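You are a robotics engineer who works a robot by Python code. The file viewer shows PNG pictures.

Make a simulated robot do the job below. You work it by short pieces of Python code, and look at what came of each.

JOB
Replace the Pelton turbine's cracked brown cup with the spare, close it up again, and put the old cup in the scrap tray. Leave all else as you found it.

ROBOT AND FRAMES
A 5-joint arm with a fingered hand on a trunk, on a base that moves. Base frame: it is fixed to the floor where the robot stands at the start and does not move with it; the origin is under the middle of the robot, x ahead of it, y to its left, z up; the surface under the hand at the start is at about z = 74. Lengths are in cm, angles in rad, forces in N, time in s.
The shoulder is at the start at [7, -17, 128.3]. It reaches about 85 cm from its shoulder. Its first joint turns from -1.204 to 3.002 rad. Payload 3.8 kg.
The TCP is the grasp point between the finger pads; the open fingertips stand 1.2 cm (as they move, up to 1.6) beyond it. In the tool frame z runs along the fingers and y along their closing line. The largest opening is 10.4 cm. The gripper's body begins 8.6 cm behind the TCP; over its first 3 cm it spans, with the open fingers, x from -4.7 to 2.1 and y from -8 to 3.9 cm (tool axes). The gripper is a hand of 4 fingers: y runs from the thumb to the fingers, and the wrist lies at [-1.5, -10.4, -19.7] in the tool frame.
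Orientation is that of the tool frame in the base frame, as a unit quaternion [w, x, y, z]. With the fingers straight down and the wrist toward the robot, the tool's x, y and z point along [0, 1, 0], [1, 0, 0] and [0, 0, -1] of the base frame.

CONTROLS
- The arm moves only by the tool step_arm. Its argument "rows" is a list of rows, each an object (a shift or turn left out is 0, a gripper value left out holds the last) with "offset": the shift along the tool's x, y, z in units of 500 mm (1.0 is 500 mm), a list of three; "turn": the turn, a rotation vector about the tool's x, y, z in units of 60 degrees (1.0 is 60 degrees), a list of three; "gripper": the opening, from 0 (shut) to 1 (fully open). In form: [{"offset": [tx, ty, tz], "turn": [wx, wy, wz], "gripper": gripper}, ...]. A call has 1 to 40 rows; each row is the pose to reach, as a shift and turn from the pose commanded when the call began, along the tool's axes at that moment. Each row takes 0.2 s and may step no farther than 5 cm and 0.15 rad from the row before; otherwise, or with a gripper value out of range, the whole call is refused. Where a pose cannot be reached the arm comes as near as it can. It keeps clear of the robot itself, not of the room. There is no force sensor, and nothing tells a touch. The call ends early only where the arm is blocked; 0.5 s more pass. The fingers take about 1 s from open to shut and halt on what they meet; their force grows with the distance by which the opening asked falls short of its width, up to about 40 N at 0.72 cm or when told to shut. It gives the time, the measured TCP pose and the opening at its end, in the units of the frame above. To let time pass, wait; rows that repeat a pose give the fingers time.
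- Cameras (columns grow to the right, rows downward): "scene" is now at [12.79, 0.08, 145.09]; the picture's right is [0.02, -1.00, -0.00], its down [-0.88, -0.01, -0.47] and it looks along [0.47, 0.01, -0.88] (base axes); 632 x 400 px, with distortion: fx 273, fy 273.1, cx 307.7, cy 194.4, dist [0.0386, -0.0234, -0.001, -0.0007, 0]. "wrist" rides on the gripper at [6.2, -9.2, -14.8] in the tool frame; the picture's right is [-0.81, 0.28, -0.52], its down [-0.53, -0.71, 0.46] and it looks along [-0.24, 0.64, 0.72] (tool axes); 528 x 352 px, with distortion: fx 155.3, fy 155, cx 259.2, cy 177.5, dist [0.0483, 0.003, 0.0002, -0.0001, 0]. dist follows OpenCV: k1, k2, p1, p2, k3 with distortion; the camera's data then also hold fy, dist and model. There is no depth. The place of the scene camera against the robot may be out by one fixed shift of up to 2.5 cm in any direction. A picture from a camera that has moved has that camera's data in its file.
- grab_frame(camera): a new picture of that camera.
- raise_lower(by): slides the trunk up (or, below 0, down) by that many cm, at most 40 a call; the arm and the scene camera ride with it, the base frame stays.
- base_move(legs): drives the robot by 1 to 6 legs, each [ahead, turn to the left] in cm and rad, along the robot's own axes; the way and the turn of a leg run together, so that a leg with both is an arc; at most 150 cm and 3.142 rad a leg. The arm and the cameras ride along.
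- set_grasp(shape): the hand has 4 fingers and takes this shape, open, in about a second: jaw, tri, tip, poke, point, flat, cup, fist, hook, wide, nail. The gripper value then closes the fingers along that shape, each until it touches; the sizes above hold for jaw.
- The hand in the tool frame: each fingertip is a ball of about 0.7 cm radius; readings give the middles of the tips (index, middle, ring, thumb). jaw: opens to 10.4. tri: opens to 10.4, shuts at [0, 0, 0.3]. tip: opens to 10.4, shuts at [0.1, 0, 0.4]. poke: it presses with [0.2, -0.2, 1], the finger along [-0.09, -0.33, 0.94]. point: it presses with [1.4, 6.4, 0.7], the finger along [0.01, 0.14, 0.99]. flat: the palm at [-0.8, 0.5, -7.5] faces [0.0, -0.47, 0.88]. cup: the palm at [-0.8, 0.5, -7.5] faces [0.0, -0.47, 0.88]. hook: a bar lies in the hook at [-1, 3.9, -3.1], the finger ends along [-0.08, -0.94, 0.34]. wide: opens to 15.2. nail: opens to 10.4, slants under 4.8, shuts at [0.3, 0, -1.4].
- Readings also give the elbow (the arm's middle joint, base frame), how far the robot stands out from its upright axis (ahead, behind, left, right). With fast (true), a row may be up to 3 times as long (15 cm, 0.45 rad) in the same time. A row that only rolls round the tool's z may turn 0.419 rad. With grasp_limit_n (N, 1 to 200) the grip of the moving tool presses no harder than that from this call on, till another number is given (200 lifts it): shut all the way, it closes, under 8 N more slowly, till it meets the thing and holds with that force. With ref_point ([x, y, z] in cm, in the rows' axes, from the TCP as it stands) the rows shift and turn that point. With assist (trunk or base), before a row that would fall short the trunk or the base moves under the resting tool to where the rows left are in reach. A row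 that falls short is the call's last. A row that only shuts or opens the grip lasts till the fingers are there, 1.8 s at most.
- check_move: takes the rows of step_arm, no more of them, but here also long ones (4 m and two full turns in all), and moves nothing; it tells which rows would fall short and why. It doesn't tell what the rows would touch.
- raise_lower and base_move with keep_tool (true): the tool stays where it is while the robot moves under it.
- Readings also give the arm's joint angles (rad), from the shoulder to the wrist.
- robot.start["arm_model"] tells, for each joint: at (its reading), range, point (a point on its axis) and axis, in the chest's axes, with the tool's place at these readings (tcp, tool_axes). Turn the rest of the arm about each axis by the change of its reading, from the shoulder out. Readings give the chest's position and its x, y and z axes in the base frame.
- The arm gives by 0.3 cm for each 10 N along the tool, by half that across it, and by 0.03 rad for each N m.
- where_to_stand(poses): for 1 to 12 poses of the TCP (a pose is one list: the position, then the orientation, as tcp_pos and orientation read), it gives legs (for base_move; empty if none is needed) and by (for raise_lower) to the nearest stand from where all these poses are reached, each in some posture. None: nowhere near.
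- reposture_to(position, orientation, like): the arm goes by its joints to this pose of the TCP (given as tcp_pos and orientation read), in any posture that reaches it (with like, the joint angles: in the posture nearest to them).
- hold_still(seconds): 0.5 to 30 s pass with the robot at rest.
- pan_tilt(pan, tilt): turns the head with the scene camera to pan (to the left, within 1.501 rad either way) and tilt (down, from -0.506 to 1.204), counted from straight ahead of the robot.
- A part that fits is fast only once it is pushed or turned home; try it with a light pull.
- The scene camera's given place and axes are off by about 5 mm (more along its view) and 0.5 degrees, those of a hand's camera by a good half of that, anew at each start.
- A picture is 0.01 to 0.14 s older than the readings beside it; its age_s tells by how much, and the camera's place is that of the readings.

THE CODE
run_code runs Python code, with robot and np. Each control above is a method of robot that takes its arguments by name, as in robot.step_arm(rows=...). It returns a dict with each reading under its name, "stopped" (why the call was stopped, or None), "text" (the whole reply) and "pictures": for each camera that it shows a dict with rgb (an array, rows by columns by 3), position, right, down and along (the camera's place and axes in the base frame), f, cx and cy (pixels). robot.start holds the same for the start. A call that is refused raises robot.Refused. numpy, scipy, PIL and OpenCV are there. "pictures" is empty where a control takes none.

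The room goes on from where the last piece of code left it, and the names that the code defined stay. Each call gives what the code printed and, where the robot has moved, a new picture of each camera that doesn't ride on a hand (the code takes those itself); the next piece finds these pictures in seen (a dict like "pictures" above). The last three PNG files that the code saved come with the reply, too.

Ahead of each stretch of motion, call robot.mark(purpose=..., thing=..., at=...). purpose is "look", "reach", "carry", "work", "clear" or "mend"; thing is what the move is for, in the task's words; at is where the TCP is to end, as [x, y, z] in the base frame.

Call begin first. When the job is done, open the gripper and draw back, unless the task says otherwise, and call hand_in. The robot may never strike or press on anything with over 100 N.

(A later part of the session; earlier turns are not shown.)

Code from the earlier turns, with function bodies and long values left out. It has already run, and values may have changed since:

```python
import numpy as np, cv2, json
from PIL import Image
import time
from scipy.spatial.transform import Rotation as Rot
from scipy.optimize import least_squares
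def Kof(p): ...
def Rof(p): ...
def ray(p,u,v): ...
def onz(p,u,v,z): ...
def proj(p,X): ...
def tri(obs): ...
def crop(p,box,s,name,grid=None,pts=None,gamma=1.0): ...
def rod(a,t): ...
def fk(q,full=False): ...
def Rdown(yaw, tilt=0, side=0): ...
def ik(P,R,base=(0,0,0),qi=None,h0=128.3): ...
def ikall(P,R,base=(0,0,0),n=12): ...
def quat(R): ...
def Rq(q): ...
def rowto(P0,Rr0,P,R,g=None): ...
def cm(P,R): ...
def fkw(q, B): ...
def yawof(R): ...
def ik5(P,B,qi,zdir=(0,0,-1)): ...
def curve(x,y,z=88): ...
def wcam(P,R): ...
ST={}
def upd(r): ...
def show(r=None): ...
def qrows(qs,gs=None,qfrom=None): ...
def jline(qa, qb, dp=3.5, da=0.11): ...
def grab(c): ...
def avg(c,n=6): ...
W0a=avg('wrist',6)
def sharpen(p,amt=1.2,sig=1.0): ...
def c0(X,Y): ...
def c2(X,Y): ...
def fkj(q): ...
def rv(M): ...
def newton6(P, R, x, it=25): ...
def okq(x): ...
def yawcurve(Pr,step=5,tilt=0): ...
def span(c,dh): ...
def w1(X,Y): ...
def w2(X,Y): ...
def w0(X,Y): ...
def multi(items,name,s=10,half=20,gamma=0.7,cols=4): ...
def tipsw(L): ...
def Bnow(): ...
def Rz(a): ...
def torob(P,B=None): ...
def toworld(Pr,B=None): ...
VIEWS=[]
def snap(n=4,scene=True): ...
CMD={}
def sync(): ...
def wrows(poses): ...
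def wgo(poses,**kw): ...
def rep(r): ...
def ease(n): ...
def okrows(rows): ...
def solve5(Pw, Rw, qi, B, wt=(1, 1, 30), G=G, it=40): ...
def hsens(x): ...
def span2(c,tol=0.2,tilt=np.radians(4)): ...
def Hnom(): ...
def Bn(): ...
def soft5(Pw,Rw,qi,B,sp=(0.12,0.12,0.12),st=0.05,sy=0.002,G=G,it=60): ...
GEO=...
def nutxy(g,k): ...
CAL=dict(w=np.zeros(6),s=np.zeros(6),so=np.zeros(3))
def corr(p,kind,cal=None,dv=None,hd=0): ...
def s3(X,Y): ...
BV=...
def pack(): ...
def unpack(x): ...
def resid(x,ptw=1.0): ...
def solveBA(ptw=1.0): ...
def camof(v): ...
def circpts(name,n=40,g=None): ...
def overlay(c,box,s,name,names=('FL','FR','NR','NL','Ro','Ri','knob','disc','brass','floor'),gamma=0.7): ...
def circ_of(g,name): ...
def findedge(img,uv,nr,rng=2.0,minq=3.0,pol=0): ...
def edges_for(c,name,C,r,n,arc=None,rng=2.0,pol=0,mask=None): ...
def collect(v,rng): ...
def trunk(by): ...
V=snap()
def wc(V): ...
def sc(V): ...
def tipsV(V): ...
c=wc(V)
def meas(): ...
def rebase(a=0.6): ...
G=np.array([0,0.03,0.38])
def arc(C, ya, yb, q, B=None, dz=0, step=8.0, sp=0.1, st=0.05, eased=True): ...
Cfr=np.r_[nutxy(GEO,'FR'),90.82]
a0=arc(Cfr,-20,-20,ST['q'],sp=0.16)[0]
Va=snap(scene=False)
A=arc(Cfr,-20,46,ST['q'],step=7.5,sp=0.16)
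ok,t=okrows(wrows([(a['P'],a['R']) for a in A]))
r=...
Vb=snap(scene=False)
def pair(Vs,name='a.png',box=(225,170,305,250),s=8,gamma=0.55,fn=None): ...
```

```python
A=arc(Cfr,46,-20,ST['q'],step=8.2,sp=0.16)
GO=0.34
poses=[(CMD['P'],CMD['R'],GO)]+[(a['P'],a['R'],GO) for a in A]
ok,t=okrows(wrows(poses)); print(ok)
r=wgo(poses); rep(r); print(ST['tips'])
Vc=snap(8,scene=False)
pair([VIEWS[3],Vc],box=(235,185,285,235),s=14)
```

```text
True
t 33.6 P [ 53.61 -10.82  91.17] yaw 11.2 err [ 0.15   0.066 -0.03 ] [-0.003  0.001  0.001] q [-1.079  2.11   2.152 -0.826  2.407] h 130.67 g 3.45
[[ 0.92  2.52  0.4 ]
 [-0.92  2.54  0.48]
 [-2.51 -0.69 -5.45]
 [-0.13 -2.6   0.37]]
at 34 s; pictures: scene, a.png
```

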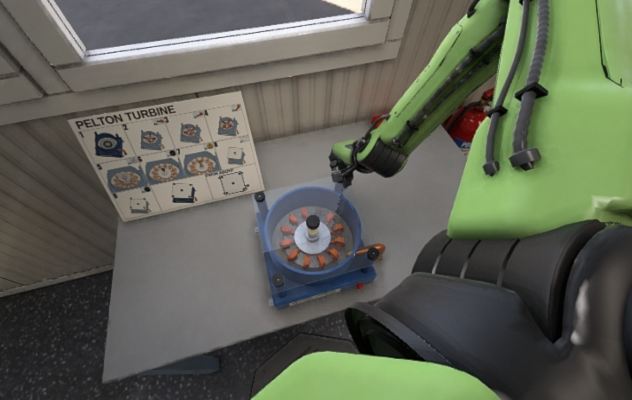

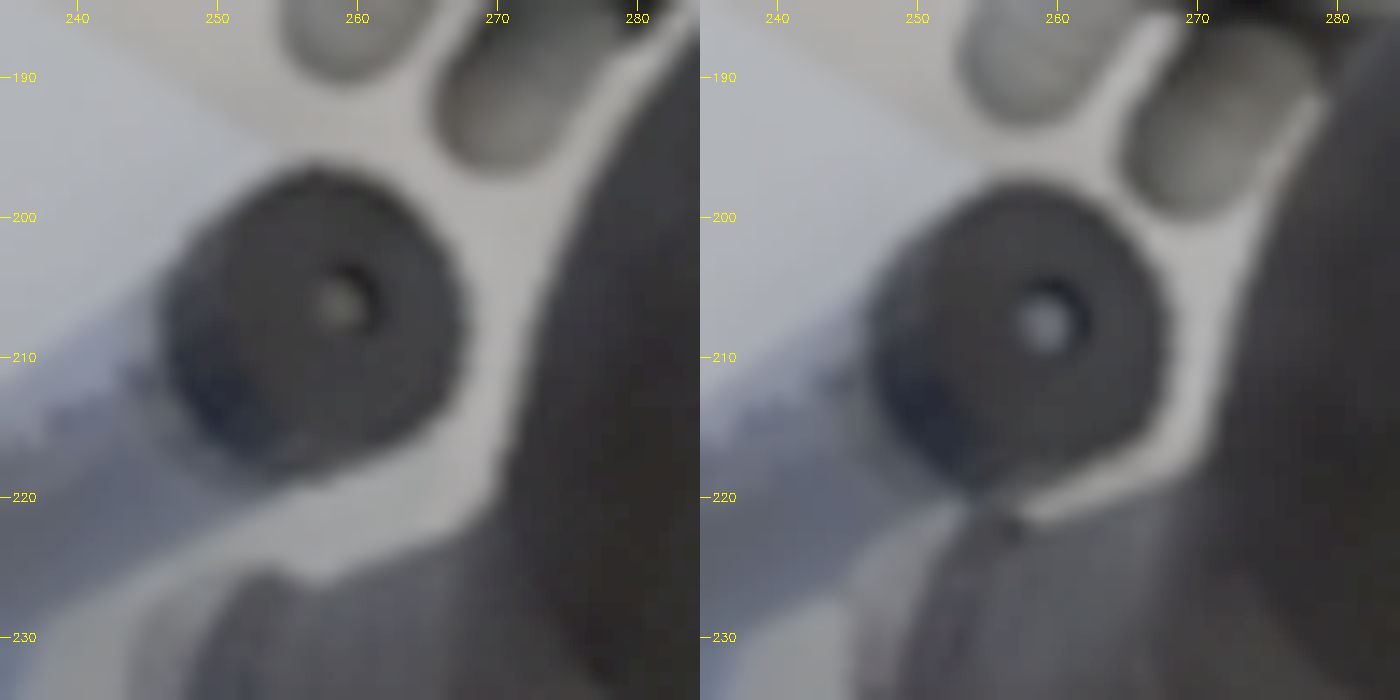

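```python
def fingermask(V,c):
    # True where the hand does not hide the view
    T=proj(c,tipsV(V)[[0,1,3]])
    def m(uv):
        k=np.ones(len(uv),bool)
        for t,rad in zip(T,(8,8,12)): k&=np.linalg.norm(uv-t,axis=1)>rad
        k&=~((uv[:,0]>269)&(uv[:,1]>150)&(uv[:,1]<250))&~((uv[:,0]>290)&(uv[:,1]>130))
        k&=~((uv[:,0]>T[0][0]-6)&(uv[:,1]<T[0][1])&(uv[:,1]>T[0][1]-35))
        k&=~((uv[:,0]>T[2][0]-4)&(np.abs(uv[:,1]-T[2][1]-3)<13))
        return k
    return m
def rho(e): return np.sign(e)*np.sqrt(2*np.log1p(e*e/2))
def locate(V,feats,verbose=False,prior=(0.1,0.002)):
    dv=np.zeros(6)
    for rng in (2.5,1.5,1.2):
        c=corr(V['w'],'w',CAL,dv); m=fingermask(V,c); E=[]
        for name,n,arc_,pol in feats:
            C,r=circ_of(GEO,name); e=edges_for(c,name,C,r,n,arc_,rng if name not in('Ro','Ri') else min(rng,1.6),pol,m)
            if e is not None and len(e[0]): E.append((C+r*np.c_[np.cos(e[0]),np.sin(e[0]),0*e[0]],e[1],e[2]))
        X=np.vstack([e[0] for e in E]);uv=np.vstack([e[1] for e in E]);nr=np.vstack([e[2] for e in E])
        f=lambda d: np.r_[d/np.r_[[prior[0]]*3,[prior[1]]*3],0.6*rho(((proj(corr(V['w'],'w',CAL,d),X)-uv)*nr).sum(1)/0.3)]
        s=least_squares(f,dv,x_scale=np.r_[[.1]*3,[.002]*3]); dv=s.x
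    c=corr(V['w'],'w',CAL,dv); c0_=corr(V['w'],'w'); 
    # true tool pose
    dR=Rof(c).T@Rof(c0_); V['Pt']=c['position']+dR@(V['P']-c0_['position']); V['Rt']=dR@V['R']; V['c']=c
    res=((proj(c,X)-uv)*nr).sum(1)
    if verbose: print('n',len(X),'mad',np.median(np.abs(res)).round(2),'dv',dv,'TCP',V['Pt'])
    return c
def fitcyl(V,c,C0,r,h,free='z',n=48,mask=True,pol=1,rngs=(2.5,1.5,1.2)):
    C=np.array(C0,float); m=fingermask(V,c) if mask else None
    idx=dict(z=[2],xy=[0,1],xyz=[0,1,2])[free]
    for rng in rngs:
        E=[]
        for dz,arc_ in ((0,'far'),(-h,'near')):
            e=edges_for(c,'',C+[0,0,dz],r,n,arc_,rng,pol,m)
            if e is not None and len(e[0]): E.append((r*np.c_[np.cos(e[0]),np.sin(e[0]),0*e[0]]+[0,0,dz],e[1],e[2]))
        D=np.vstack([e[0] for e in E]);uv=np.vstack([e[1] for e in E]);nr=np.vstack([e[2] for e in E])
        def f(x):
            K=C.copy();K[idx]=x; return rho(((proj(c,K+D)-uv)*nr).sum(1)/0.3)
        s=least_squares(f,C[idx]); C[idx]=s.x
    return C,len(D),np.median(np.abs(s.fun)).round(2)
FIX=[('Ro',120,None,0),('Ri',120,None,0),('disc',60,None,0),('floor',80,'far',0)]
def nf(*ks): return [(k,24,'far',1) for k in ks]+[(k+'_b',24,'near',1) for k in ks]
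for V in (VIEWS[0],VIEWS[1],VIEWS[2],VIEWS[3],Va,Vb,Vc):
    c=locate(V,FIX+nf('FL','NL','NR'),True); print('    ',V['P'],fitcyl(V,c,circ_of(GEO,'FR')[0],GEO['rn'],GEO['hn'],'z'),fitcyl(V,c,circ_of(GEO,'FR')[0],GEO['rn'],GEO['hn'],'xy'))
```

```text
n 347 mad 0.1 dv [-0.062 -0.084  0.049  0.001 -0.001 -0.   ] TCP [ 53.419 -11.343  95.399]
     [ 53.5  -11.24  95.37] (array([ 53.491, -10.879,  91.294]), 43, np.float64(0.27)) (array([ 53.53 , -10.869,  91.244]), 42, np.float64(0.24))
n 345 mad 0.12 dv [ 0.035  0.085 -0.053  0.001  0.001 -0.   ] TCP [ 53.574 -10.911  94.944]
     [ 53.53 -10.98  95.  ] (array([ 53.491, -10.879,  91.274]), 41, np.float64(0.39)) (array([ 53.522, -10.883,  91.244]), 41, np.float64(0.24))
n 182 mad 0.09 dv [ 0.009  0.03  -0.039  0.     0.001 -0.001] TCP [ 53.473 -10.963  94.038]
     [ 53.45 -11.    94.07] (array([ 53.491, -10.879,  91.21 ]), 39, np.float64(0.62)) (array([ 53.488, -10.846,  91.244]), 39, np.float64(0.31))
n 165 mad 0.11 dv [-0.01  -0.079  0.081  0.001  0.    -0.001] TCP [ 53.452 -11.119  91.229]
     [ 53.45 -11.04  91.14] (array([ 53.491, -10.879,  91.242]), 43, np.float64(0.5)) (array([ 53.504, -10.849,  91.244]), 42, np.float64(0.36))
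n 165 mad 0.1 dv [ 0.016  0.088  0.018 -0.     0.    -0.001] TCP [ 53.604 -10.889  91.12 ]
     [ 53.58 -10.99  91.1 ] (array([ 53.491, -10.879,  91.229]), 11, np.float64(0.6)) (array([ 53.535, -10.853,  91.244]), 11, np.float64(0.45))
n 306 mad 0.1 dv [ 0.116 -0.011 -0.107  0.001 -0.001  0.001] TCP [ 53.685 -10.822  91.104]
     [ 53.57 -10.79  91.22] (array([ 53.491, -10.879,  91.359]), 9, np.float64(0.26)) (array([ 53.541, -10.805,  91.244]), 10, np.float64(0.29))
n 166 mad 0.11 dv [ 0.05   0.026  0.018  0.     0.    -0.001] TCP [ 53.671 -10.791  91.194]
     [ 53.61 -10.82  91.17] (array([ 53.491, -10.879,  91.239]), 30, np.float64(0.74)) (array([ 53.514, -10.847,  91.244]), 30, np.float64(0.2))
at 34 s; pictures: none, as the robot has not moved
```

```python
def truesync(V,a=1.0):
    CMD['P']=CMD['P']+a*(V['Pt']-CMD['P']); CMD['R']=Rot.from_rotvec(0.5*rv(V['Rt']@CMD['R'].T)).as_matrix()@CMD['R']
truesync(Vc,0.8)
Cfr=np.r_[53.51,-10.85,90.8]
a0=arc(Cfr,-20,-20,ST['q'],sp=0.16)[0]
A=arc(Cfr,-20,48,ST['q'],step=7.5,sp=0.16,dz=0.35)
poses=[(a0['P'],a0['R']),(a0['P'],a0['R'],0.0)]+[(a['P'],a['R']) for a in A]
ok,t=okrows(wrows(poses)); print(ok,t[:200],[a['e'][2].round(2) for a in A],A[-1]['tilt'])
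if ok:
    r=wgo(poses,grasp_limit_n=20); rep(r); print(ST['tips'])
    V=snap(6,scene=False); c=locate(V,FIX+nf('FL','NL','NR'),True); print(fitcyl(V,c,circ_of(GEO,'FR')[0],GEO['rn'],GEO['hn'],'z'))
    pair([Vb,V],box=(235,185,285,235),s=14,fn=lambda V:circpts('FR',16)[1])
```

```text
True every row is in reach
fingertips at the last pose, as now bent (base frame): [[53.0, -8.4, 90.9], [54.8, -8.7, 91.0], [55.5, -11.7, 97.1], [53.0, -13.5, 91.3]] [np.float64(0.0), np.float64(0.01), np.float64(0.02), np.float64(0.03), np.float64(0.02), np.float64(-0.0), np.float64(-0.04), np.float64(-0.0), np.float64(0.04), np.float64(0.07), np.float64(0.09), np.float64(0.1)] [-4.04  -2.369 -0.002]
t 37.1 P [ 53.42 -11.05  91.29] yaw 78.5 err [-0.069 -0.197 -0.241] [ 0.006 -0.001 -0.008] q [-0.946  1.948  1.841  0.152  1.225] h 130.55 g 1.36
[[ 1.05  1.54  0.58]
 [-1.09  1.48  0.33]
 [-2.49 -0.36 -6.54]
 [ 0.02 -1.64  0.27]]
n 306 mad 0.1 dv [-0.02   0.087  0.031  0.001 -0.001  0.002] TCP [ 53.397 -10.987  91.309]
(array([ 53.491, -10.879,  91.398]), 9, np.float64(0.09))
at 37 s; pictures: scene, a.png
```

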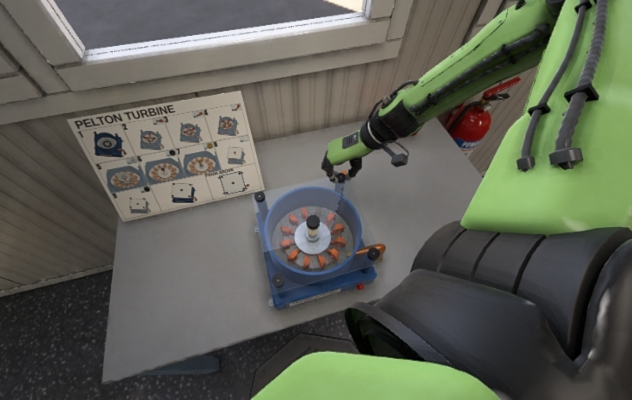

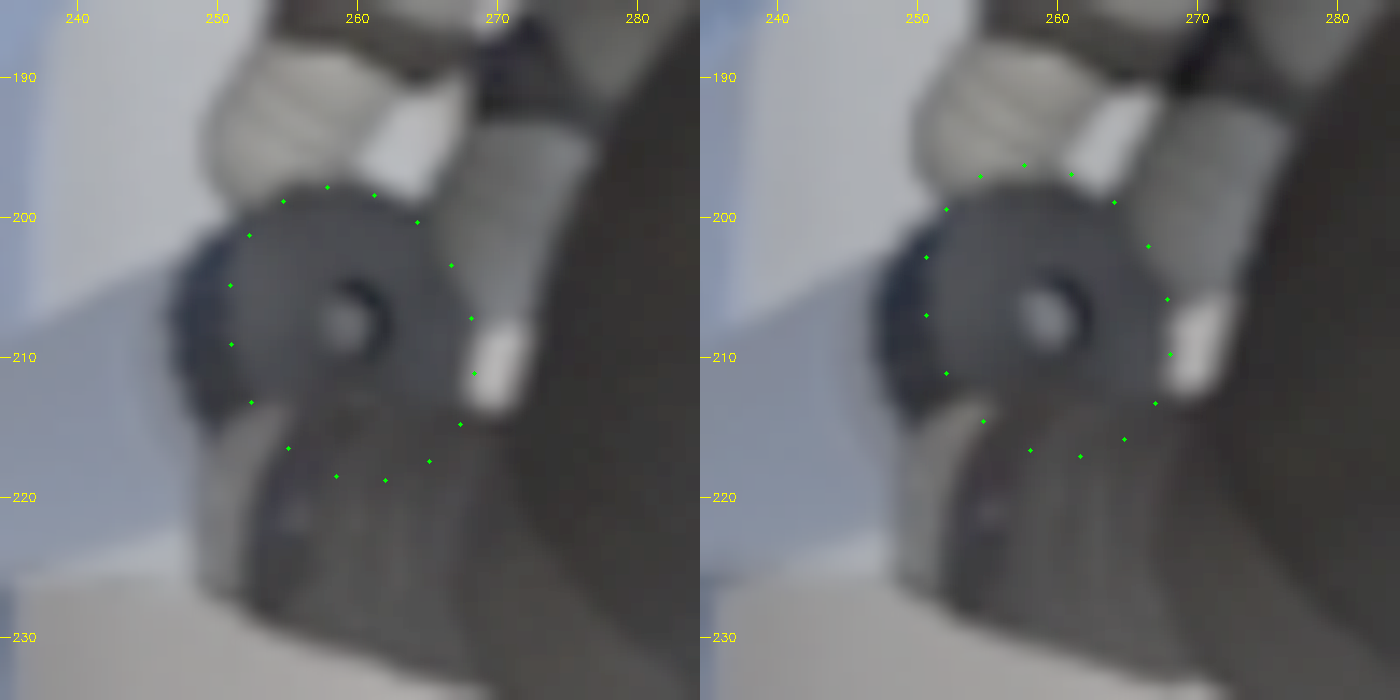

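```python
def back(C,ya,yb,dz0=0,go=0.34):
    A=arc(np.array(C)+[0,0,dz0],ya,yb,ST['q'],step=8.2,sp=0.16,dz=-dz0)
    poses=[(CMD['P'],CMD['R'],go)]+[(a['P'],a['R'],go) for a in A]
    return poses
poses=back(Cfr,48,-20,0.35)
ok,t=okrows(wrows(poses)); print(ok)
r=wgo(poses); rep(r); print(ST['tips'])
Vd=snap(8,scene=False); c=locate(Vd,FIX+nf('FL','NL','NR'),True); print(fitcyl(Vd,c,circ_of(GEO,'FR')[0],GEO['rn'],GEO['hn'],'z'),fitcyl(Vd,c,circ_of(GEO,'FR')[0],GEO['rn'],GEO['hn'],'xy'))
pair([VIEWS[3],Vc,Vd],box=(240,190,276,226),s=14)
```

```text
True
t 40.8 P [ 53.39 -11.02  91.09] yaw 10.7 err [-0.09  -0.164 -0.09 ] [ 0.004 -0.003 -0.007] q [-1.077  2.105  2.161 -0.834  2.407] h 130.74 g 3.47
[[ 0.88  2.58  0.39]
 [-0.83  2.45  0.37]
 [-2.41 -0.64 -5.62]
 [ 0.1  -2.55  0.36]]
n 165 mad 0.1 dv [-0.053  0.071 -0.026 -0.    -0.001  0.001] TCP [ 53.317 -10.951  91.051]
(array([ 53.491, -10.879,  91.285]), 16, np.float64(0.55)) (array([ 53.556, -10.848,  91.244]), 18, np.float64(0.23))
at 41 s; pictures: scene, a.png
```

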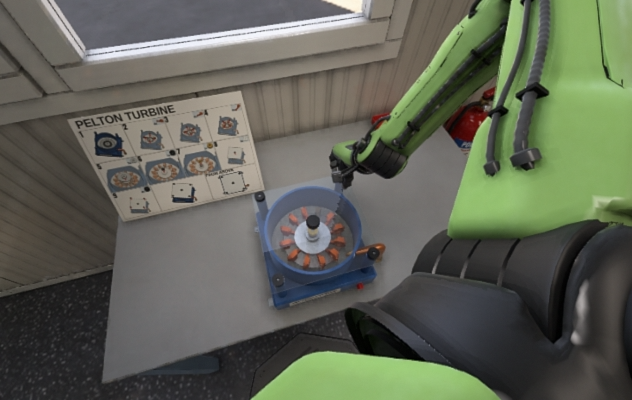

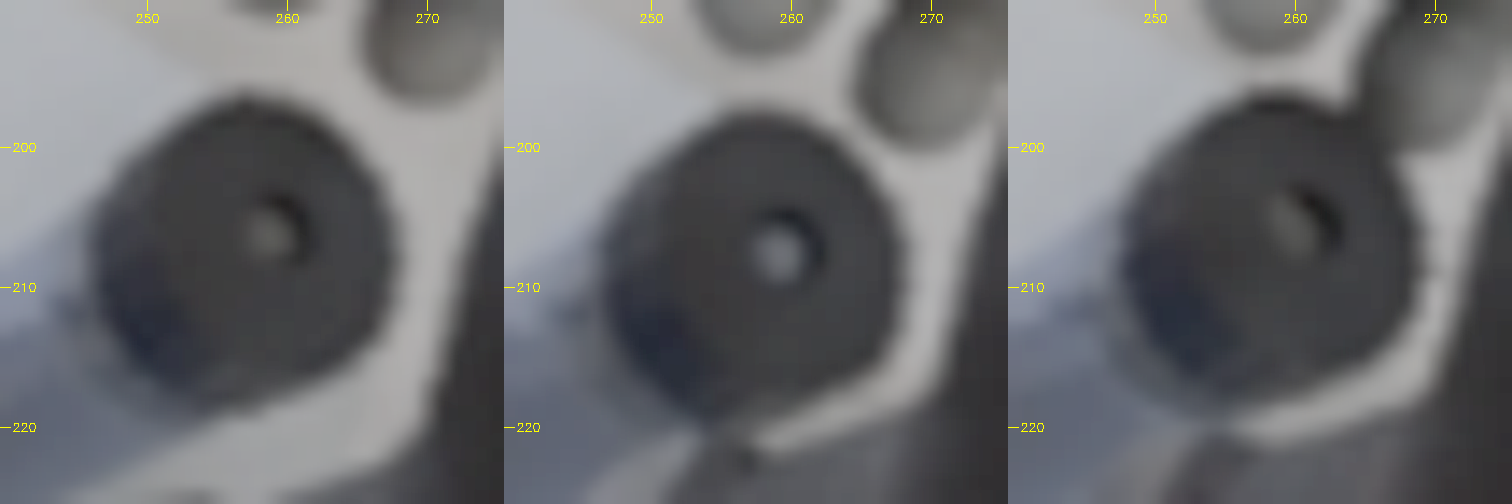

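```python
truesync(Vd,0.45)
def fwd(C,ya,yb,q,dz):
    a0=arc(C,ya,ya,q,sp=0.16)[0]
    A=arc(C,ya,yb,a0['q'],step=8.2,sp=0.16,dz=dz)
    return [(a0['P'],a0['R'],0.0)]+[(a['P'],a['R'],0.0) for a in A]
def bk(C,ya,yb,q,dz0,go):
    A=arc(np.array(C)+[0,0,dz0],ya,yb,q,step=8.2,sp=0.16,dz=-dz0)
    return [(CMD['P'],CMD['R'],go)]+[(a['P'],a['R'],go) for a in A],A[-1]['q']
def nutz(V,key,others):
    c=locate(V,FIX+nf(*others)); C0=circ_of(GEO,key)[0].copy(); C0[2]=V.get('z0',C0[2])
    return fitcyl(V,c,C0,GEO['rn'],GEO['hn'],'z')
HV=[]
tot=134
for k in range(4):
    if k==0:
        a0=arc(Cfr,-20,-20,ST['q'],sp=0.16)[0]; poses=[(a0['P'],a0['R'])]+fwd(Cfr,-20,50,ST['q'],0.35)
    else:
        poses,q=bk(Cfr,50,-20,ST['q'],0.35,0.37); poses+=fwd(Cfr,-20,50,q,0.35)
    ok,t=okrows(wrows(poses))
    if not ok: print(t); break
    r=wgo(poses,grasp_limit_n=15); tot+=70; rep(r)
    V=snap(4,scene=False); HV.append(V); z=nutz(V,'FR',('FL','NL','NR')); print(tot,z,V['Pt'],ST['tips'][[0,1,3]].ravel())
    if z[0][2]>91.6 or r['e'][2]>-0.07 or r['stopped']: break
pair(HV,box=(240,190,276,226),s=10)
```

```text
t 44.1 P [ 53.52 -11.06  91.37] yaw 80.8 err [ 0.032 -0.209 -0.161] [ 0.004  0.001 -0.003] q [-0.953  1.965  1.827  0.18   1.204] h 130.56 g 1.66
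204 (array([ 53.491, -10.879,  91.396]), 10, np.float64(0.29)) [ 53.621 -11.279  91.36 ] [ 0.91  1.57  0.35 -0.89  1.6   0.33  0.07 -1.59  0.31]
t 51.6 P [ 53.47 -11.05  91.41] yaw 81.2 err [-0.02  -0.193 -0.121] [-0.003 -0.004  0.003] q [-0.949  1.955  1.824  0.194  1.192] h 130.56 g 1.7
274 (array([ 53.491, -10.879,  91.422]), 12, np.float64(0.31)) [ 53.45  -11.12   91.532] [ 0.91  1.57  0.35 -0.89  1.77  0.48 -0.08 -1.6   0.3 ]
t 58.6 P [ 53.55 -11.05  91.41] yaw 81.3 err [ 0.06  -0.191 -0.121] [ 0.003 -0.004  0.005] q [-0.946  1.95   1.82   0.204  1.189] h 130.55 g 1.85
344 (array([ 53.491, -10.879,  91.487]), 11, np.float64(0.42)) [ 53.568 -11.09   91.457] [ 0.89  1.71  0.37 -0.85  1.62  0.42 -0.04 -1.54  0.4 ]
t 65.5 P [ 53.47 -11.02  91.42] yaw 80.9 err [-0.02  -0.163 -0.111] [-0.003  0.002 -0.003] q [-0.951  1.958  1.826  0.19   1.201] h 130.63 g 1.73
414 (array([ 53.491, -10.879,  91.527]), 10, np.float64(0.32)) [ 53.513 -10.982  91.465] [ 0.91  1.58  0.4  -0.86  1.61  0.51 -0.01 -1.58  0.2 ]
at 65 s; pictures: scene, a.png
```

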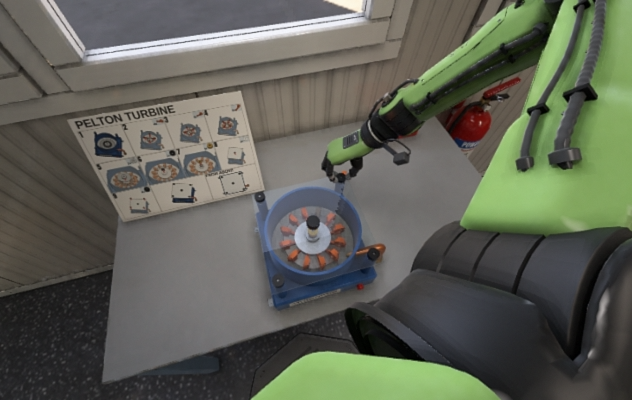

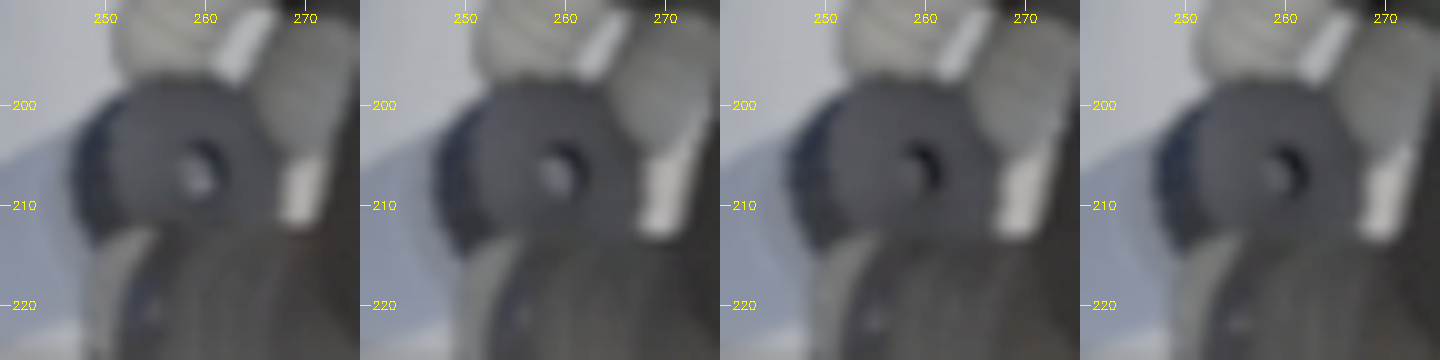

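```python
zl=91.527; t0=time.time()
for k in range(5):
    rise=0.16*tot/360; C=Cfr+[0,0,rise]
    poses,q=bk(C,50,-20,ST['q'],0.35-0.03,0.37); poses+=fwd(C,-20,50,q,0.35)
    ok,t=okrows(wrows(poses))
    if not ok: print(t); break
    r=wgo(poses,grasp_limit_n=15); tot+=70; rep(r)
    V=snap(4,scene=False); V['z0']=zl; HV.append(V); z=nutz(V,'FR',('FL','NL','NR')); print(tot,z,V['Pt'],ST['tips'][[0,1,3]].ravel())
    jump=z[0][2]-zl; zl=z[0][2]
    if jump>0.13 or r['e'][2]>0.0 or r['stopped']: break
pair(HV[-4:],box=(240,190,276,226),s=10); print(time.time()-t0)
```

```text
would fall short: row 6, 20 (row 6: the arm can't take that pose from this posture; short by 0.1 cm and 0.175 rad; another posture of the arm reaches the last pose; with assist the robot looks for a place from which the rows are in reach)
fingertips at the last pose, as now bent (base frame): [[52.8, -9.2, 91.2], [54.6, -9.5, 91.2], [55.6, -11.4, 98.4], [53.2, -12.5, 91.6]]
0.8774733543395996
at 65 s; pictures: scene, a.png
```

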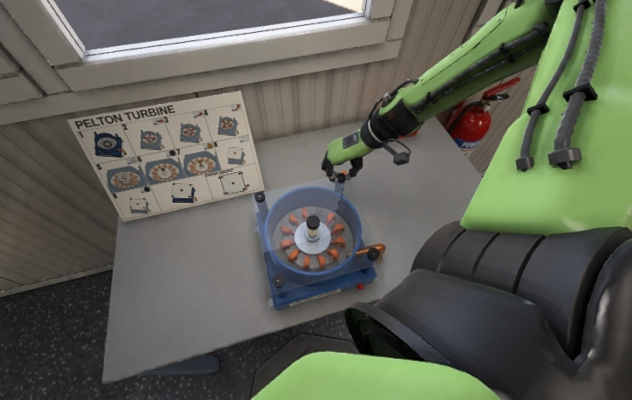

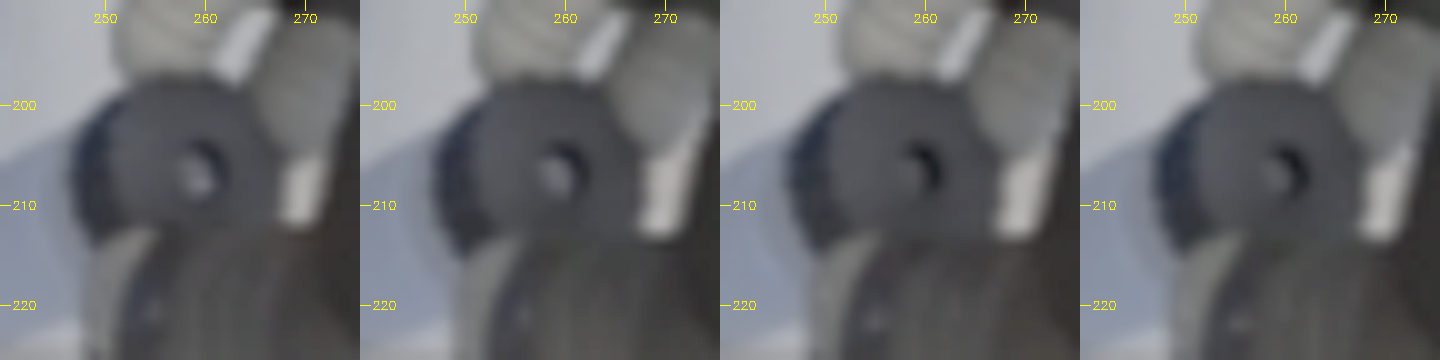

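```python
def arcz(C,ya,yb,q,zf,step=8.2,sp=0.16,st=0.05,B=None):
    B=Bn() if B is None else B; n=max(1,int(np.ceil(abs(yb-ya)*1.22/step))); out=[]
    for s in ease(n):
        yw=ya+(yb-ya)*s; Cw=np.array(C,float)+[0,0,zf(yw)]; Rw=Rdown(B[2]+np.radians(yw))
        q,P,R,e=soft5(Cw,Rw,q,B,sp=(sp,)*3,st=st,G=G); out.append(dict(P=P-e,R=R,q=q,e=e,tilt=np.degrees(rv(R@Rw.T)),yaw=yw))
    return out
def liftf(lift,y1,y2): return lambda y: lift*np.clip((y-y1)/(y2-y1),0,1)
def cycle(C,ya,yb,zf,go=0.37,first=False):
    poses=[];q=ST['q']
    if not first:
        A=arcz(C,yb,ya,q,zf); poses=[(CMD['P'],CMD['R'],go)]+[(a['P'],a['R'],go) for a in A]; q=A[-1]['q']
    a0=arcz(C,ya,ya,q,zf)[0]
    if first: poses.append((a0['P'],a0['R']))
    A=arcz(C,ya,yb,a0['q'],zf)
    return poses+[(a0['P'],a0['R'],0.0)]+[(a['P'],a['R'],0.0) for a in A],A
t0=time.time()
for k in range(5):
    zf=liftf(0.5,25,50)
    poses,A=cycle(Cfr,-20,52,zf)
    if k==0: print([(round(a['yaw']),round(np.linalg.norm(a['tilt']),1)) for a in A])
    ok,t=okrows(wrows(poses))
    if not ok: print(t); break
    r=wgo(poses,grasp_limit_n=15); tot+=72; rep(r)
    V=snap(4,scene=False); V['z0']=zl; HV.append(V); z=nutz(V,'FR',('FL','NL','NR')); print(tot,z,V['Pt'],ST['tips'][[0,1,3]].ravel())
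    jump=z[0][2]-zl; zl=z[0][2]
    if jump>0.15 or r['e'][2]>-0.03 or r['stopped']: break
pair(HV[-4:],box=(240,190,276,226),s=10); print(time.time()-t0)
```

```text
[(-16, np.float64(1.0)), (-10, np.float64(1.9)), (-4, np.float64(2.2)), (4, np.float64(1.6)), (12, np.float64(0.3)), (20, np.float64(0.3)), (28, np.float64(0.1)), (36, np.float64(0.7)), (42, np.float64(1.9)), (48, np.float64(3.0)), (52, np.float64(3.9))]
t 73.0 P [ 53.49 -11.05  91.5 ] yaw 83.3 err [-0.001 -0.191 -0.181] [-0.     0.003  0.004] q [-0.951  1.963  1.808  0.236  1.176] h 130.39 g 1.53
486 (array([ 53.491, -10.879,  91.491]), 9, np.float64(0.12)) [ 53.613 -11.035  91.522] [ 0.9   1.42  0.48 -0.86  1.61  0.51 -0.01 -1.58  0.2 ]
t 80.4 P [ 53.52 -11.06  91.4 ] yaw 83.0 err [ 0.03  -0.203 -0.281] [ 0.002 -0.001  0.   ] q [-0.951  1.967  1.813  0.223  1.176] h 130.47 g 1.53
558 (array([ 53.491, -10.879,  91.6  ]), 11, np.float64(0.34)) [ 53.551 -10.962  91.473] [ 0.91  1.46  0.39 -0.86  1.61  0.51 -0.04 -1.7   0.32]
t 87.5 P [ 53.49 -10.96  91.43] yaw 83.1 err [ 0.001 -0.104 -0.251] [ 0.    -0.002  0.002] q [-0.953  1.965  1.813  0.222  1.173] h 130.62 g 1.6
630 (array([ 53.491, -10.879,  91.595]), 8, np.float64(0.19)) [ 53.515 -10.879  91.499] [ 0.93  1.62  0.42 -0.92  1.61  0.32  0.18 -1.63  0.37]
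t 94.6 P [ 53.44 -11.15  91.35] yaw 83.2 err [-0.05  -0.292 -0.331] [ 0.    -0.002  0.002] q [-0.951  1.963  1.812  0.225  1.173] h 130.49 g 1.53
702 (array([ 53.491, -10.879,  91.531]), 8, np.float64(0.11)) [ 53.508 -11.229  91.314] [ 1.    1.57  0.49 -0.9   1.69  0.42  0.03 -1.55  0.31]
t 101.6 P [ 53.42 -11.15  91.49] yaw 83.1 err [-0.069 -0.294 -0.191] [ 0.001 -0.004  0.002] q [-0.953  1.967  1.817  0.215  1.173] h 130.54 g 1.66
774 (array([ 53.491, -10.879,  91.599]), 10, np.float64(0.19)) [ 53.358 -11.091  91.52 ] [ 0.88  1.58  0.43 -0.91  1.56  0.52 -0.03 -1.57  0.31]
78.2008924484253
at 102 s; pictures: scene, a.png
```

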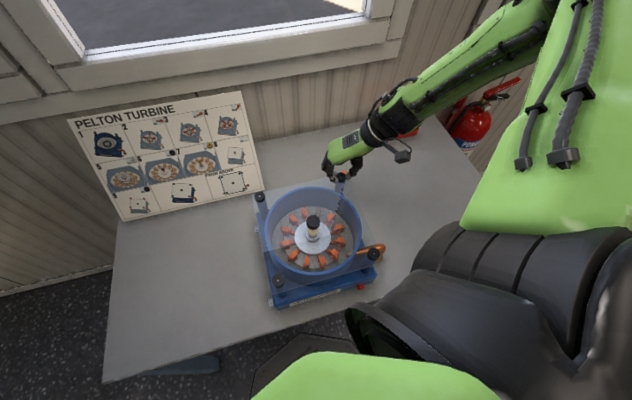

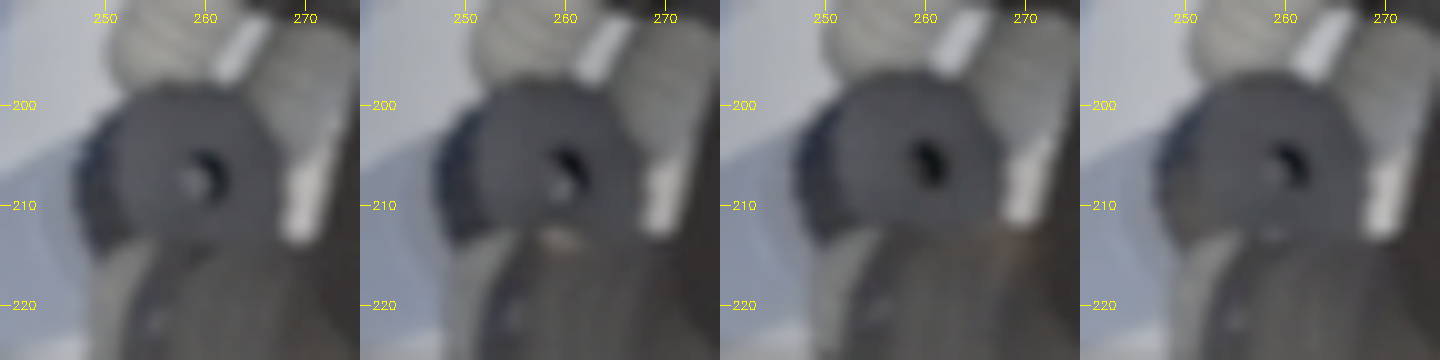

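```python
t0=time.time()
for k in range(5):
    poses,A=cycle(Cfr,-20,52,zf)
    ok,t=okrows(wrows(poses))
    if not ok: print(t); break
    r=wgo(poses,grasp_limit_n=15); tot+=72; rep(r)
    V=snap(3,scene=False); V['z0']=zl; HV.append(V); z=nutz(V,'FR',('FL','NL','NR')); print(tot,z,V['Pt'],ST['tips'][[0,1,3]].ravel())
    jump=z[0][2]-zl; zl=z[0][2]
    if jump>0.2 or r['e'][2]>-0.05 or r['stopped']: break
pair(HV[-4:],box=(240,190,276,226),s=10); print(time.time()-t0)
```

```text
t 108.8 P [ 53.5  -11.    91.36] yaw 83.0 err [ 0.01  -0.141 -0.321] [ 0.001 -0.003  0.   ] q [-0.951  1.962  1.812  0.225  1.171] h 130.61 g 1.73
846 (array([ 53.491, -10.879,  91.592]), 9, np.float64(0.18)) [ 53.574 -11.015  91.388] [ 0.91  1.74  0.42 -0.97  1.52  0.47  0.01 -1.44  0.14]
t 115.8 P [ 53.43 -11.21  91.39] yaw 82.8 err [-0.061 -0.351 -0.291] [-0.001 -0.002 -0.004] q [-0.951  1.957  1.812  0.227  1.171] h 130.62 g 1.6
918 (array([ 53.491, -10.879,  91.647]), 7, np.float64(0.26)) [ 53.528 -11.19   91.412] [ 0.99  1.6   0.42 -0.97  1.52  0.47  0.04 -1.54  0.31]
t 123.2 P [ 53.4  -11.05  91.47] yaw 82.9 err [-0.091 -0.19  -0.211] [ 0.002 -0.004 -0.002] q [-0.948  1.955  1.812  0.232  1.171] h 130.62 g 1.61
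990 (array([ 53.491, -10.879,  91.644]), 8, np.float64(0.19)) [ 53.527 -11.236  91.514] [ 0.85  1.58  0.47 -0.82  1.66  0.57 -0.06 -1.55  0.15]
t 130.5 P [ 53.46 -11.19  91.41] yaw 82.9 err [-0.031 -0.33  -0.271] [-0.002 -0.002 -0.002] q [-0.953  1.96   1.812  0.225  1.171] h 130.72 g 1.63
1062 (array([ 53.491, -10.879,  91.645]), 9, np.float64(0.53)) [ 53.534 -11.167  91.444] [ 0.88  1.79  0.38 -0.87  1.83  0.33  0.   -1.5   0.27]
t 138.0 P [ 53.54 -10.91  91.64] yaw 83.0 err [ 0.051 -0.055 -0.041] [-0.    -0.003  0.   ] q [-0.953  1.976  1.817  0.213  1.182] h 130.75 g 1.56
1134 (array([ 53.491, -10.879,  92.042]), 8, np.float64(0.38)) [ 53.522 -10.892  91.66 ] [ 0.9   1.43  0.41 -0.9   1.51  0.5   0.02 -1.71  0.34]
64.48463034629822
at 138 s; pictures: scene, a.png
```

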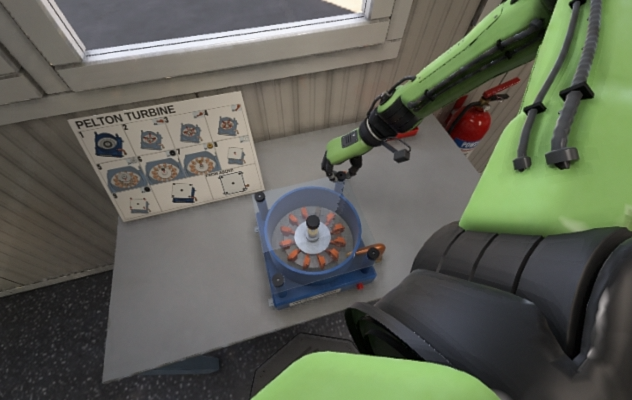

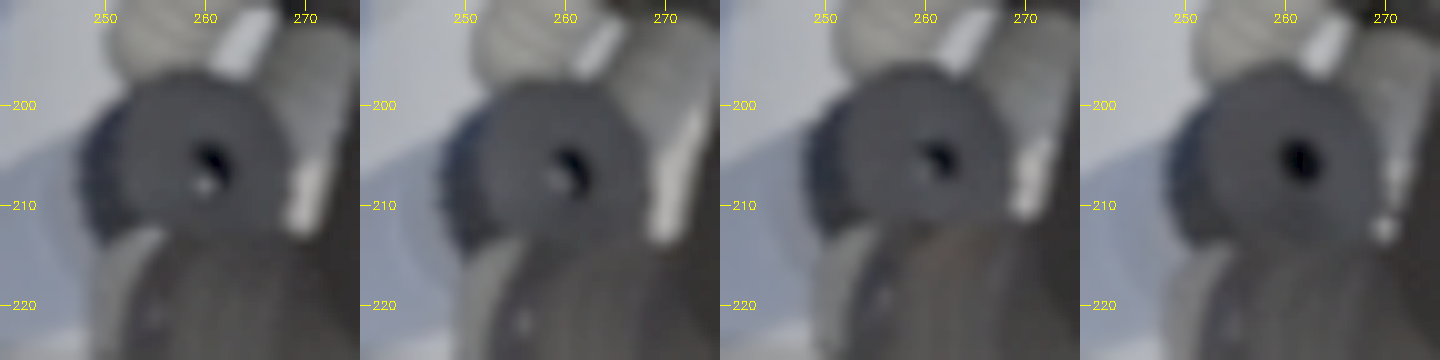

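```python
robot.mark(purpose='carry',thing='far right thumb nut, to the table',at=[58,-29,75.4])
VfreeFR=V; print('tilt',np.degrees(rv(ST['R']@Rdown(yawof(ST['R'])).T)))
r=trunk(3.0); rep(r); print(ST['tips'])
V=snap(4); c=locate(V,FIX+nf('FL','NL','NR'),True)
cs=[camof(v) for v in BV]
print('table NL corner',*tri([(cs[4],*s3(474,113)),(cs[5],*s3(418,86)),(cs[0],106,324),(cs[7],111,381)]))
print('sheet BR',*tri([(cs[2],*s3(334,531)),(cs[6],*s3(490,438)),(cs[0],80+1386/7-.5,40+826/7-.5)]))
print('sheet stand',*tri([(cs[2],*s3(491,533)),(cs[6],*s3(618,337)),(cs[3],*w2(640,773)[1:])]))
print('base corner',*tri([(cs[2],*s3(265,739)),(cs[3],*w2(355,964)[1:]),(corr(W0a,'w'),*w0(679,747)[1:]),(cs[4],*s3(683,744)),(cs[5],*s3(686,741))]))
crop(c,(200,160,320,290),8,'a.png',10,gamma=0.6)
```

```text
tilt [-3.73  -2.759  0.094]
t 139.1 P [ 53.5  -10.93  94.77] yaw 82.9 err [ 0.011 -0.075  0.089] [-0.002 -0.002 -0.002] q [-0.953  1.976  1.815  0.215  1.185] h 133.56 g 1.58
[[ 0.9   1.43  0.41]
 [-0.88  1.4   0.5 ]
 [-2.53 -0.5  -6.5 ]
 [ 0.02 -1.71  0.34]]
n 346 mad 0.12 dv [ 0.001 -0.024  0.029  0.001  0.001  0.   ] TCP [ 53.524 -10.964  94.806]
table NL corner [16.322 46.588 74.05 ] [[0.3, 0.2], [-0.3, -0.2], [0.2, -0.3], [-0.1, 0.4]]
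sheet BR [62.976 10.401 74.946] [[-0.6, 0.1], [0.7, -0.5], [-0.1, 0.1]]
sheet stand [81.73  13.445 74.437] [[0.8, -0.0], [1.1, 0.1], [-1.5, -0.5]]
base corner [ 57.549 -11.475  73.116] [[5.7, -3.2], [1.9, 2.1], [2.8, -1.8], [-3.7, -0.8], [-4.0, -1.0]]
at 139 s; pictures: scene, a.png
```

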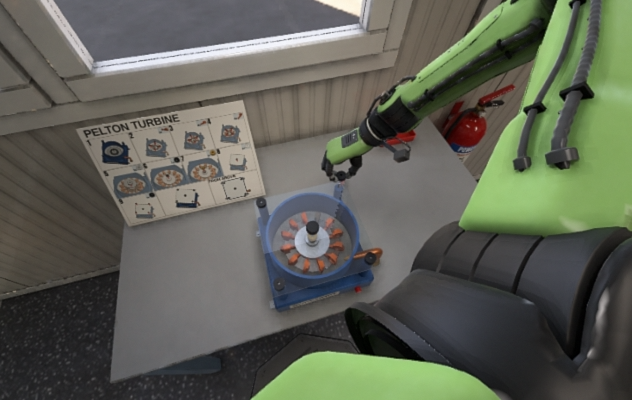

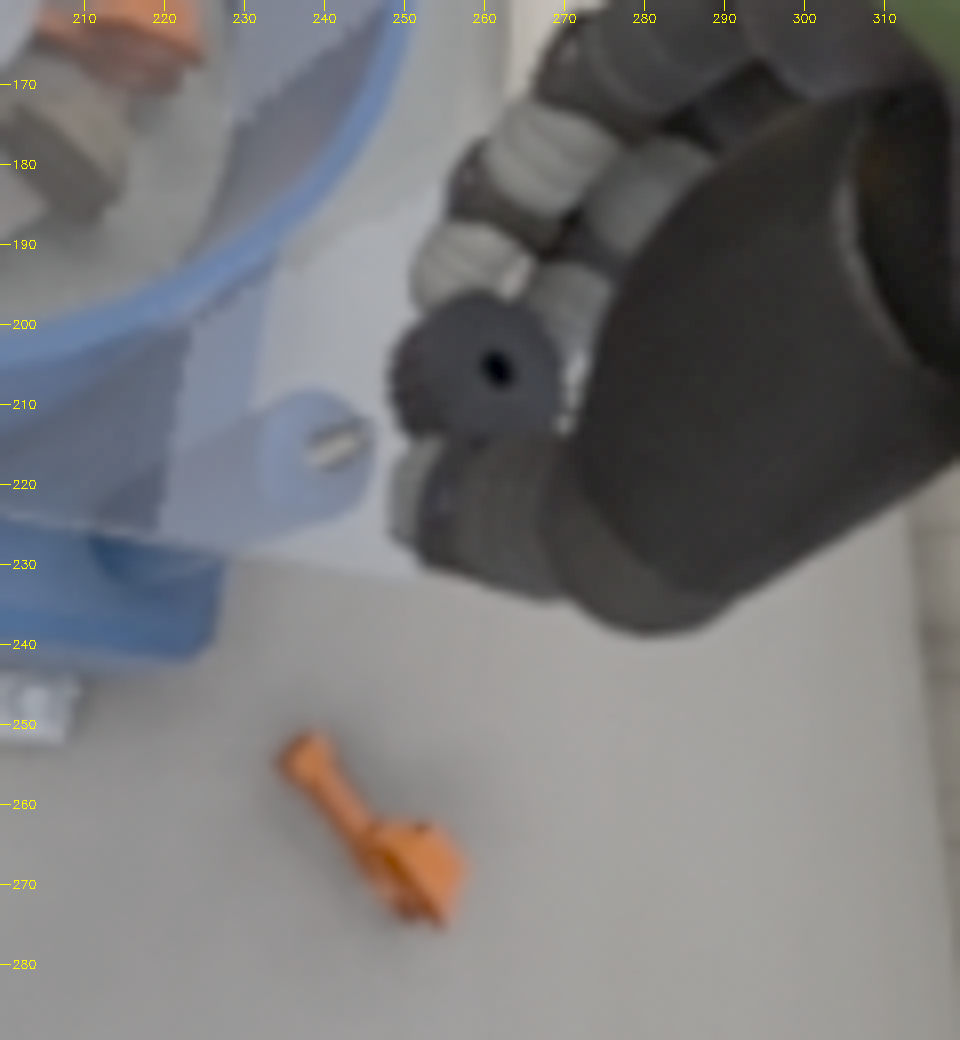

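```python
REF={'FR_above':V}
def allsol(Pr,yaws=range(-90,111,10)):
    out=[]
    seeds=[np.r_[-0.9,1.2,1.8,-0.3,1.2,Pr[2]+52],np.r_[-0.9,1.8,1.6,0.1,1.5,Pr[2]+42],np.r_[-0.2,0.7,1.8,-1.4,1.2,Pr[2]+55]]
    for yw in yaws:
        S=[]
        for s in seeds+[o[1] for o in out[-2:]]:
            x,ok=newton6(Pr,Rdown(np.radians(yw)),s,20)
            if ok and okq(x) and not any(np.abs(x-o).max()<0.03 for o in S): S.append(x)
        out+=[(yw,x) for x in S]
    return out
for x in (0,10,20,30):
    for y in (-45,-55,-63):
        print((x,y),' '.join('%d:%.0f(%.1f,%.1f)'%(k[0],k[1][5],k[1][0],k[1][1]) for k in allsol(np.array([x,y,75.4]),range(-90,91,15))))
```

```text
(0, -45) -15:147(-0.6,0.5) 0:141(-0.9,0.6) 15:136(-1.1,0.8)
(0, -55) -30:145(-0.5,0.6) -15:140(-0.7,0.7) 0:136(-0.9,0.8) 15:132(-1.1,0.9)
(0, -63) -45:141(-0.5,0.7) -30:137(-0.7,0.8) -15:133(-0.8,0.9) 0:129(-0.9,0.9) 15:125(-1.0,1.0)
(10, -45) -15:145(-0.7,0.6) 0:138(-0.9,0.7) 15:134(-1.1,0.9)
(10, -55) -90:134(-0.9,0.9) -45:149(-0.2,0.5) -30:144(-0.6,0.6) -15:138(-0.8,0.8) 0:134(-0.9,0.9) 15:131(-1.0,1.1)
(10, -63) -90:143(-0.4,0.7) -60:144(-0.3,0.7) -45:140(-0.6,0.8) -30:136(-0.7,0.9) -15:133(-0.8,1.0) 0:129(-0.9,1.1) 15:126(-1.0,1.2) 30:122(-1.1,1.3)
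(20, -45) -90:128(-0.7,0.8) -75:125(-0.9,1.0) -30:152(-0.2,0.4) -15:137(-0.8,0.8) 0:132(-0.9,1.0) 15:130(-1.0,1.1) 30:128(-1.1,1.3)
(20, -55) -90:138(-0.5,0.7) -75:135(-0.6,0.8) -45:146(-0.3,0.6) -30:136(-0.7,0.9) -15:133(-0.8,1.0) 0:130(-0.9,1.1) 15:128(-1.0,1.2) 30:125(-1.1,1.3)
(20, -63) -90:144(-0.1,0.6) -75:145(-0.0,0.6) -60:127(-1.0,1.3) -45:131(-0.8,1.1) -30:130(-0.8,1.1) -15:129(-0.9,1.2) 0:126(-0.9,1.2) 15:123(-1.0,1.3) 30:120(-1.0,1.4) 45:117(-1.1,1.5)
(30, -45) -90:126(-0.3,0.7) -75:127(-0.4,0.7) -60:128(-0.5,0.8) -45:132(-0.5,0.7) -30:123(-0.9,1.3) -15:125(-0.9,1.2) 0:125(-0.9,1.3) 15:124(-1.0,1.4) 30:123(-1.0,1.5) 45:122(-1.1,1.6) 60:120(-1.1,1.7)
(30, -55) -90:136(-0.2,0.7) -75:137(-0.3,0.7) -60:141(-0.2,0.6) -45:123(-1.1,1.6) -30:125(-0.9,1.4) -15:125(-0.9,1.3) 0:124(-0.9,1.4) 15:123(-1.0,1.5) 30:121(-1.0,1.5) 45:118(-1.1,1.6) 60:116(-1.1,1.7)
(30, -63) -90:140(0.1,0.6) -75:142(0.3,0.6) -45:122(-1.1,1.6) -30:123(-1.0,1.4) -15:122(-0.9,1.4) 0:120(-0.9,1.5) 15:118(-0.9,1.5) 30:115(-1.0,1.6) 45:111(-1.0,1.7) 60:107(-1.1,1.8)
at 139 s; pictures: none, as the robot has not moved
```

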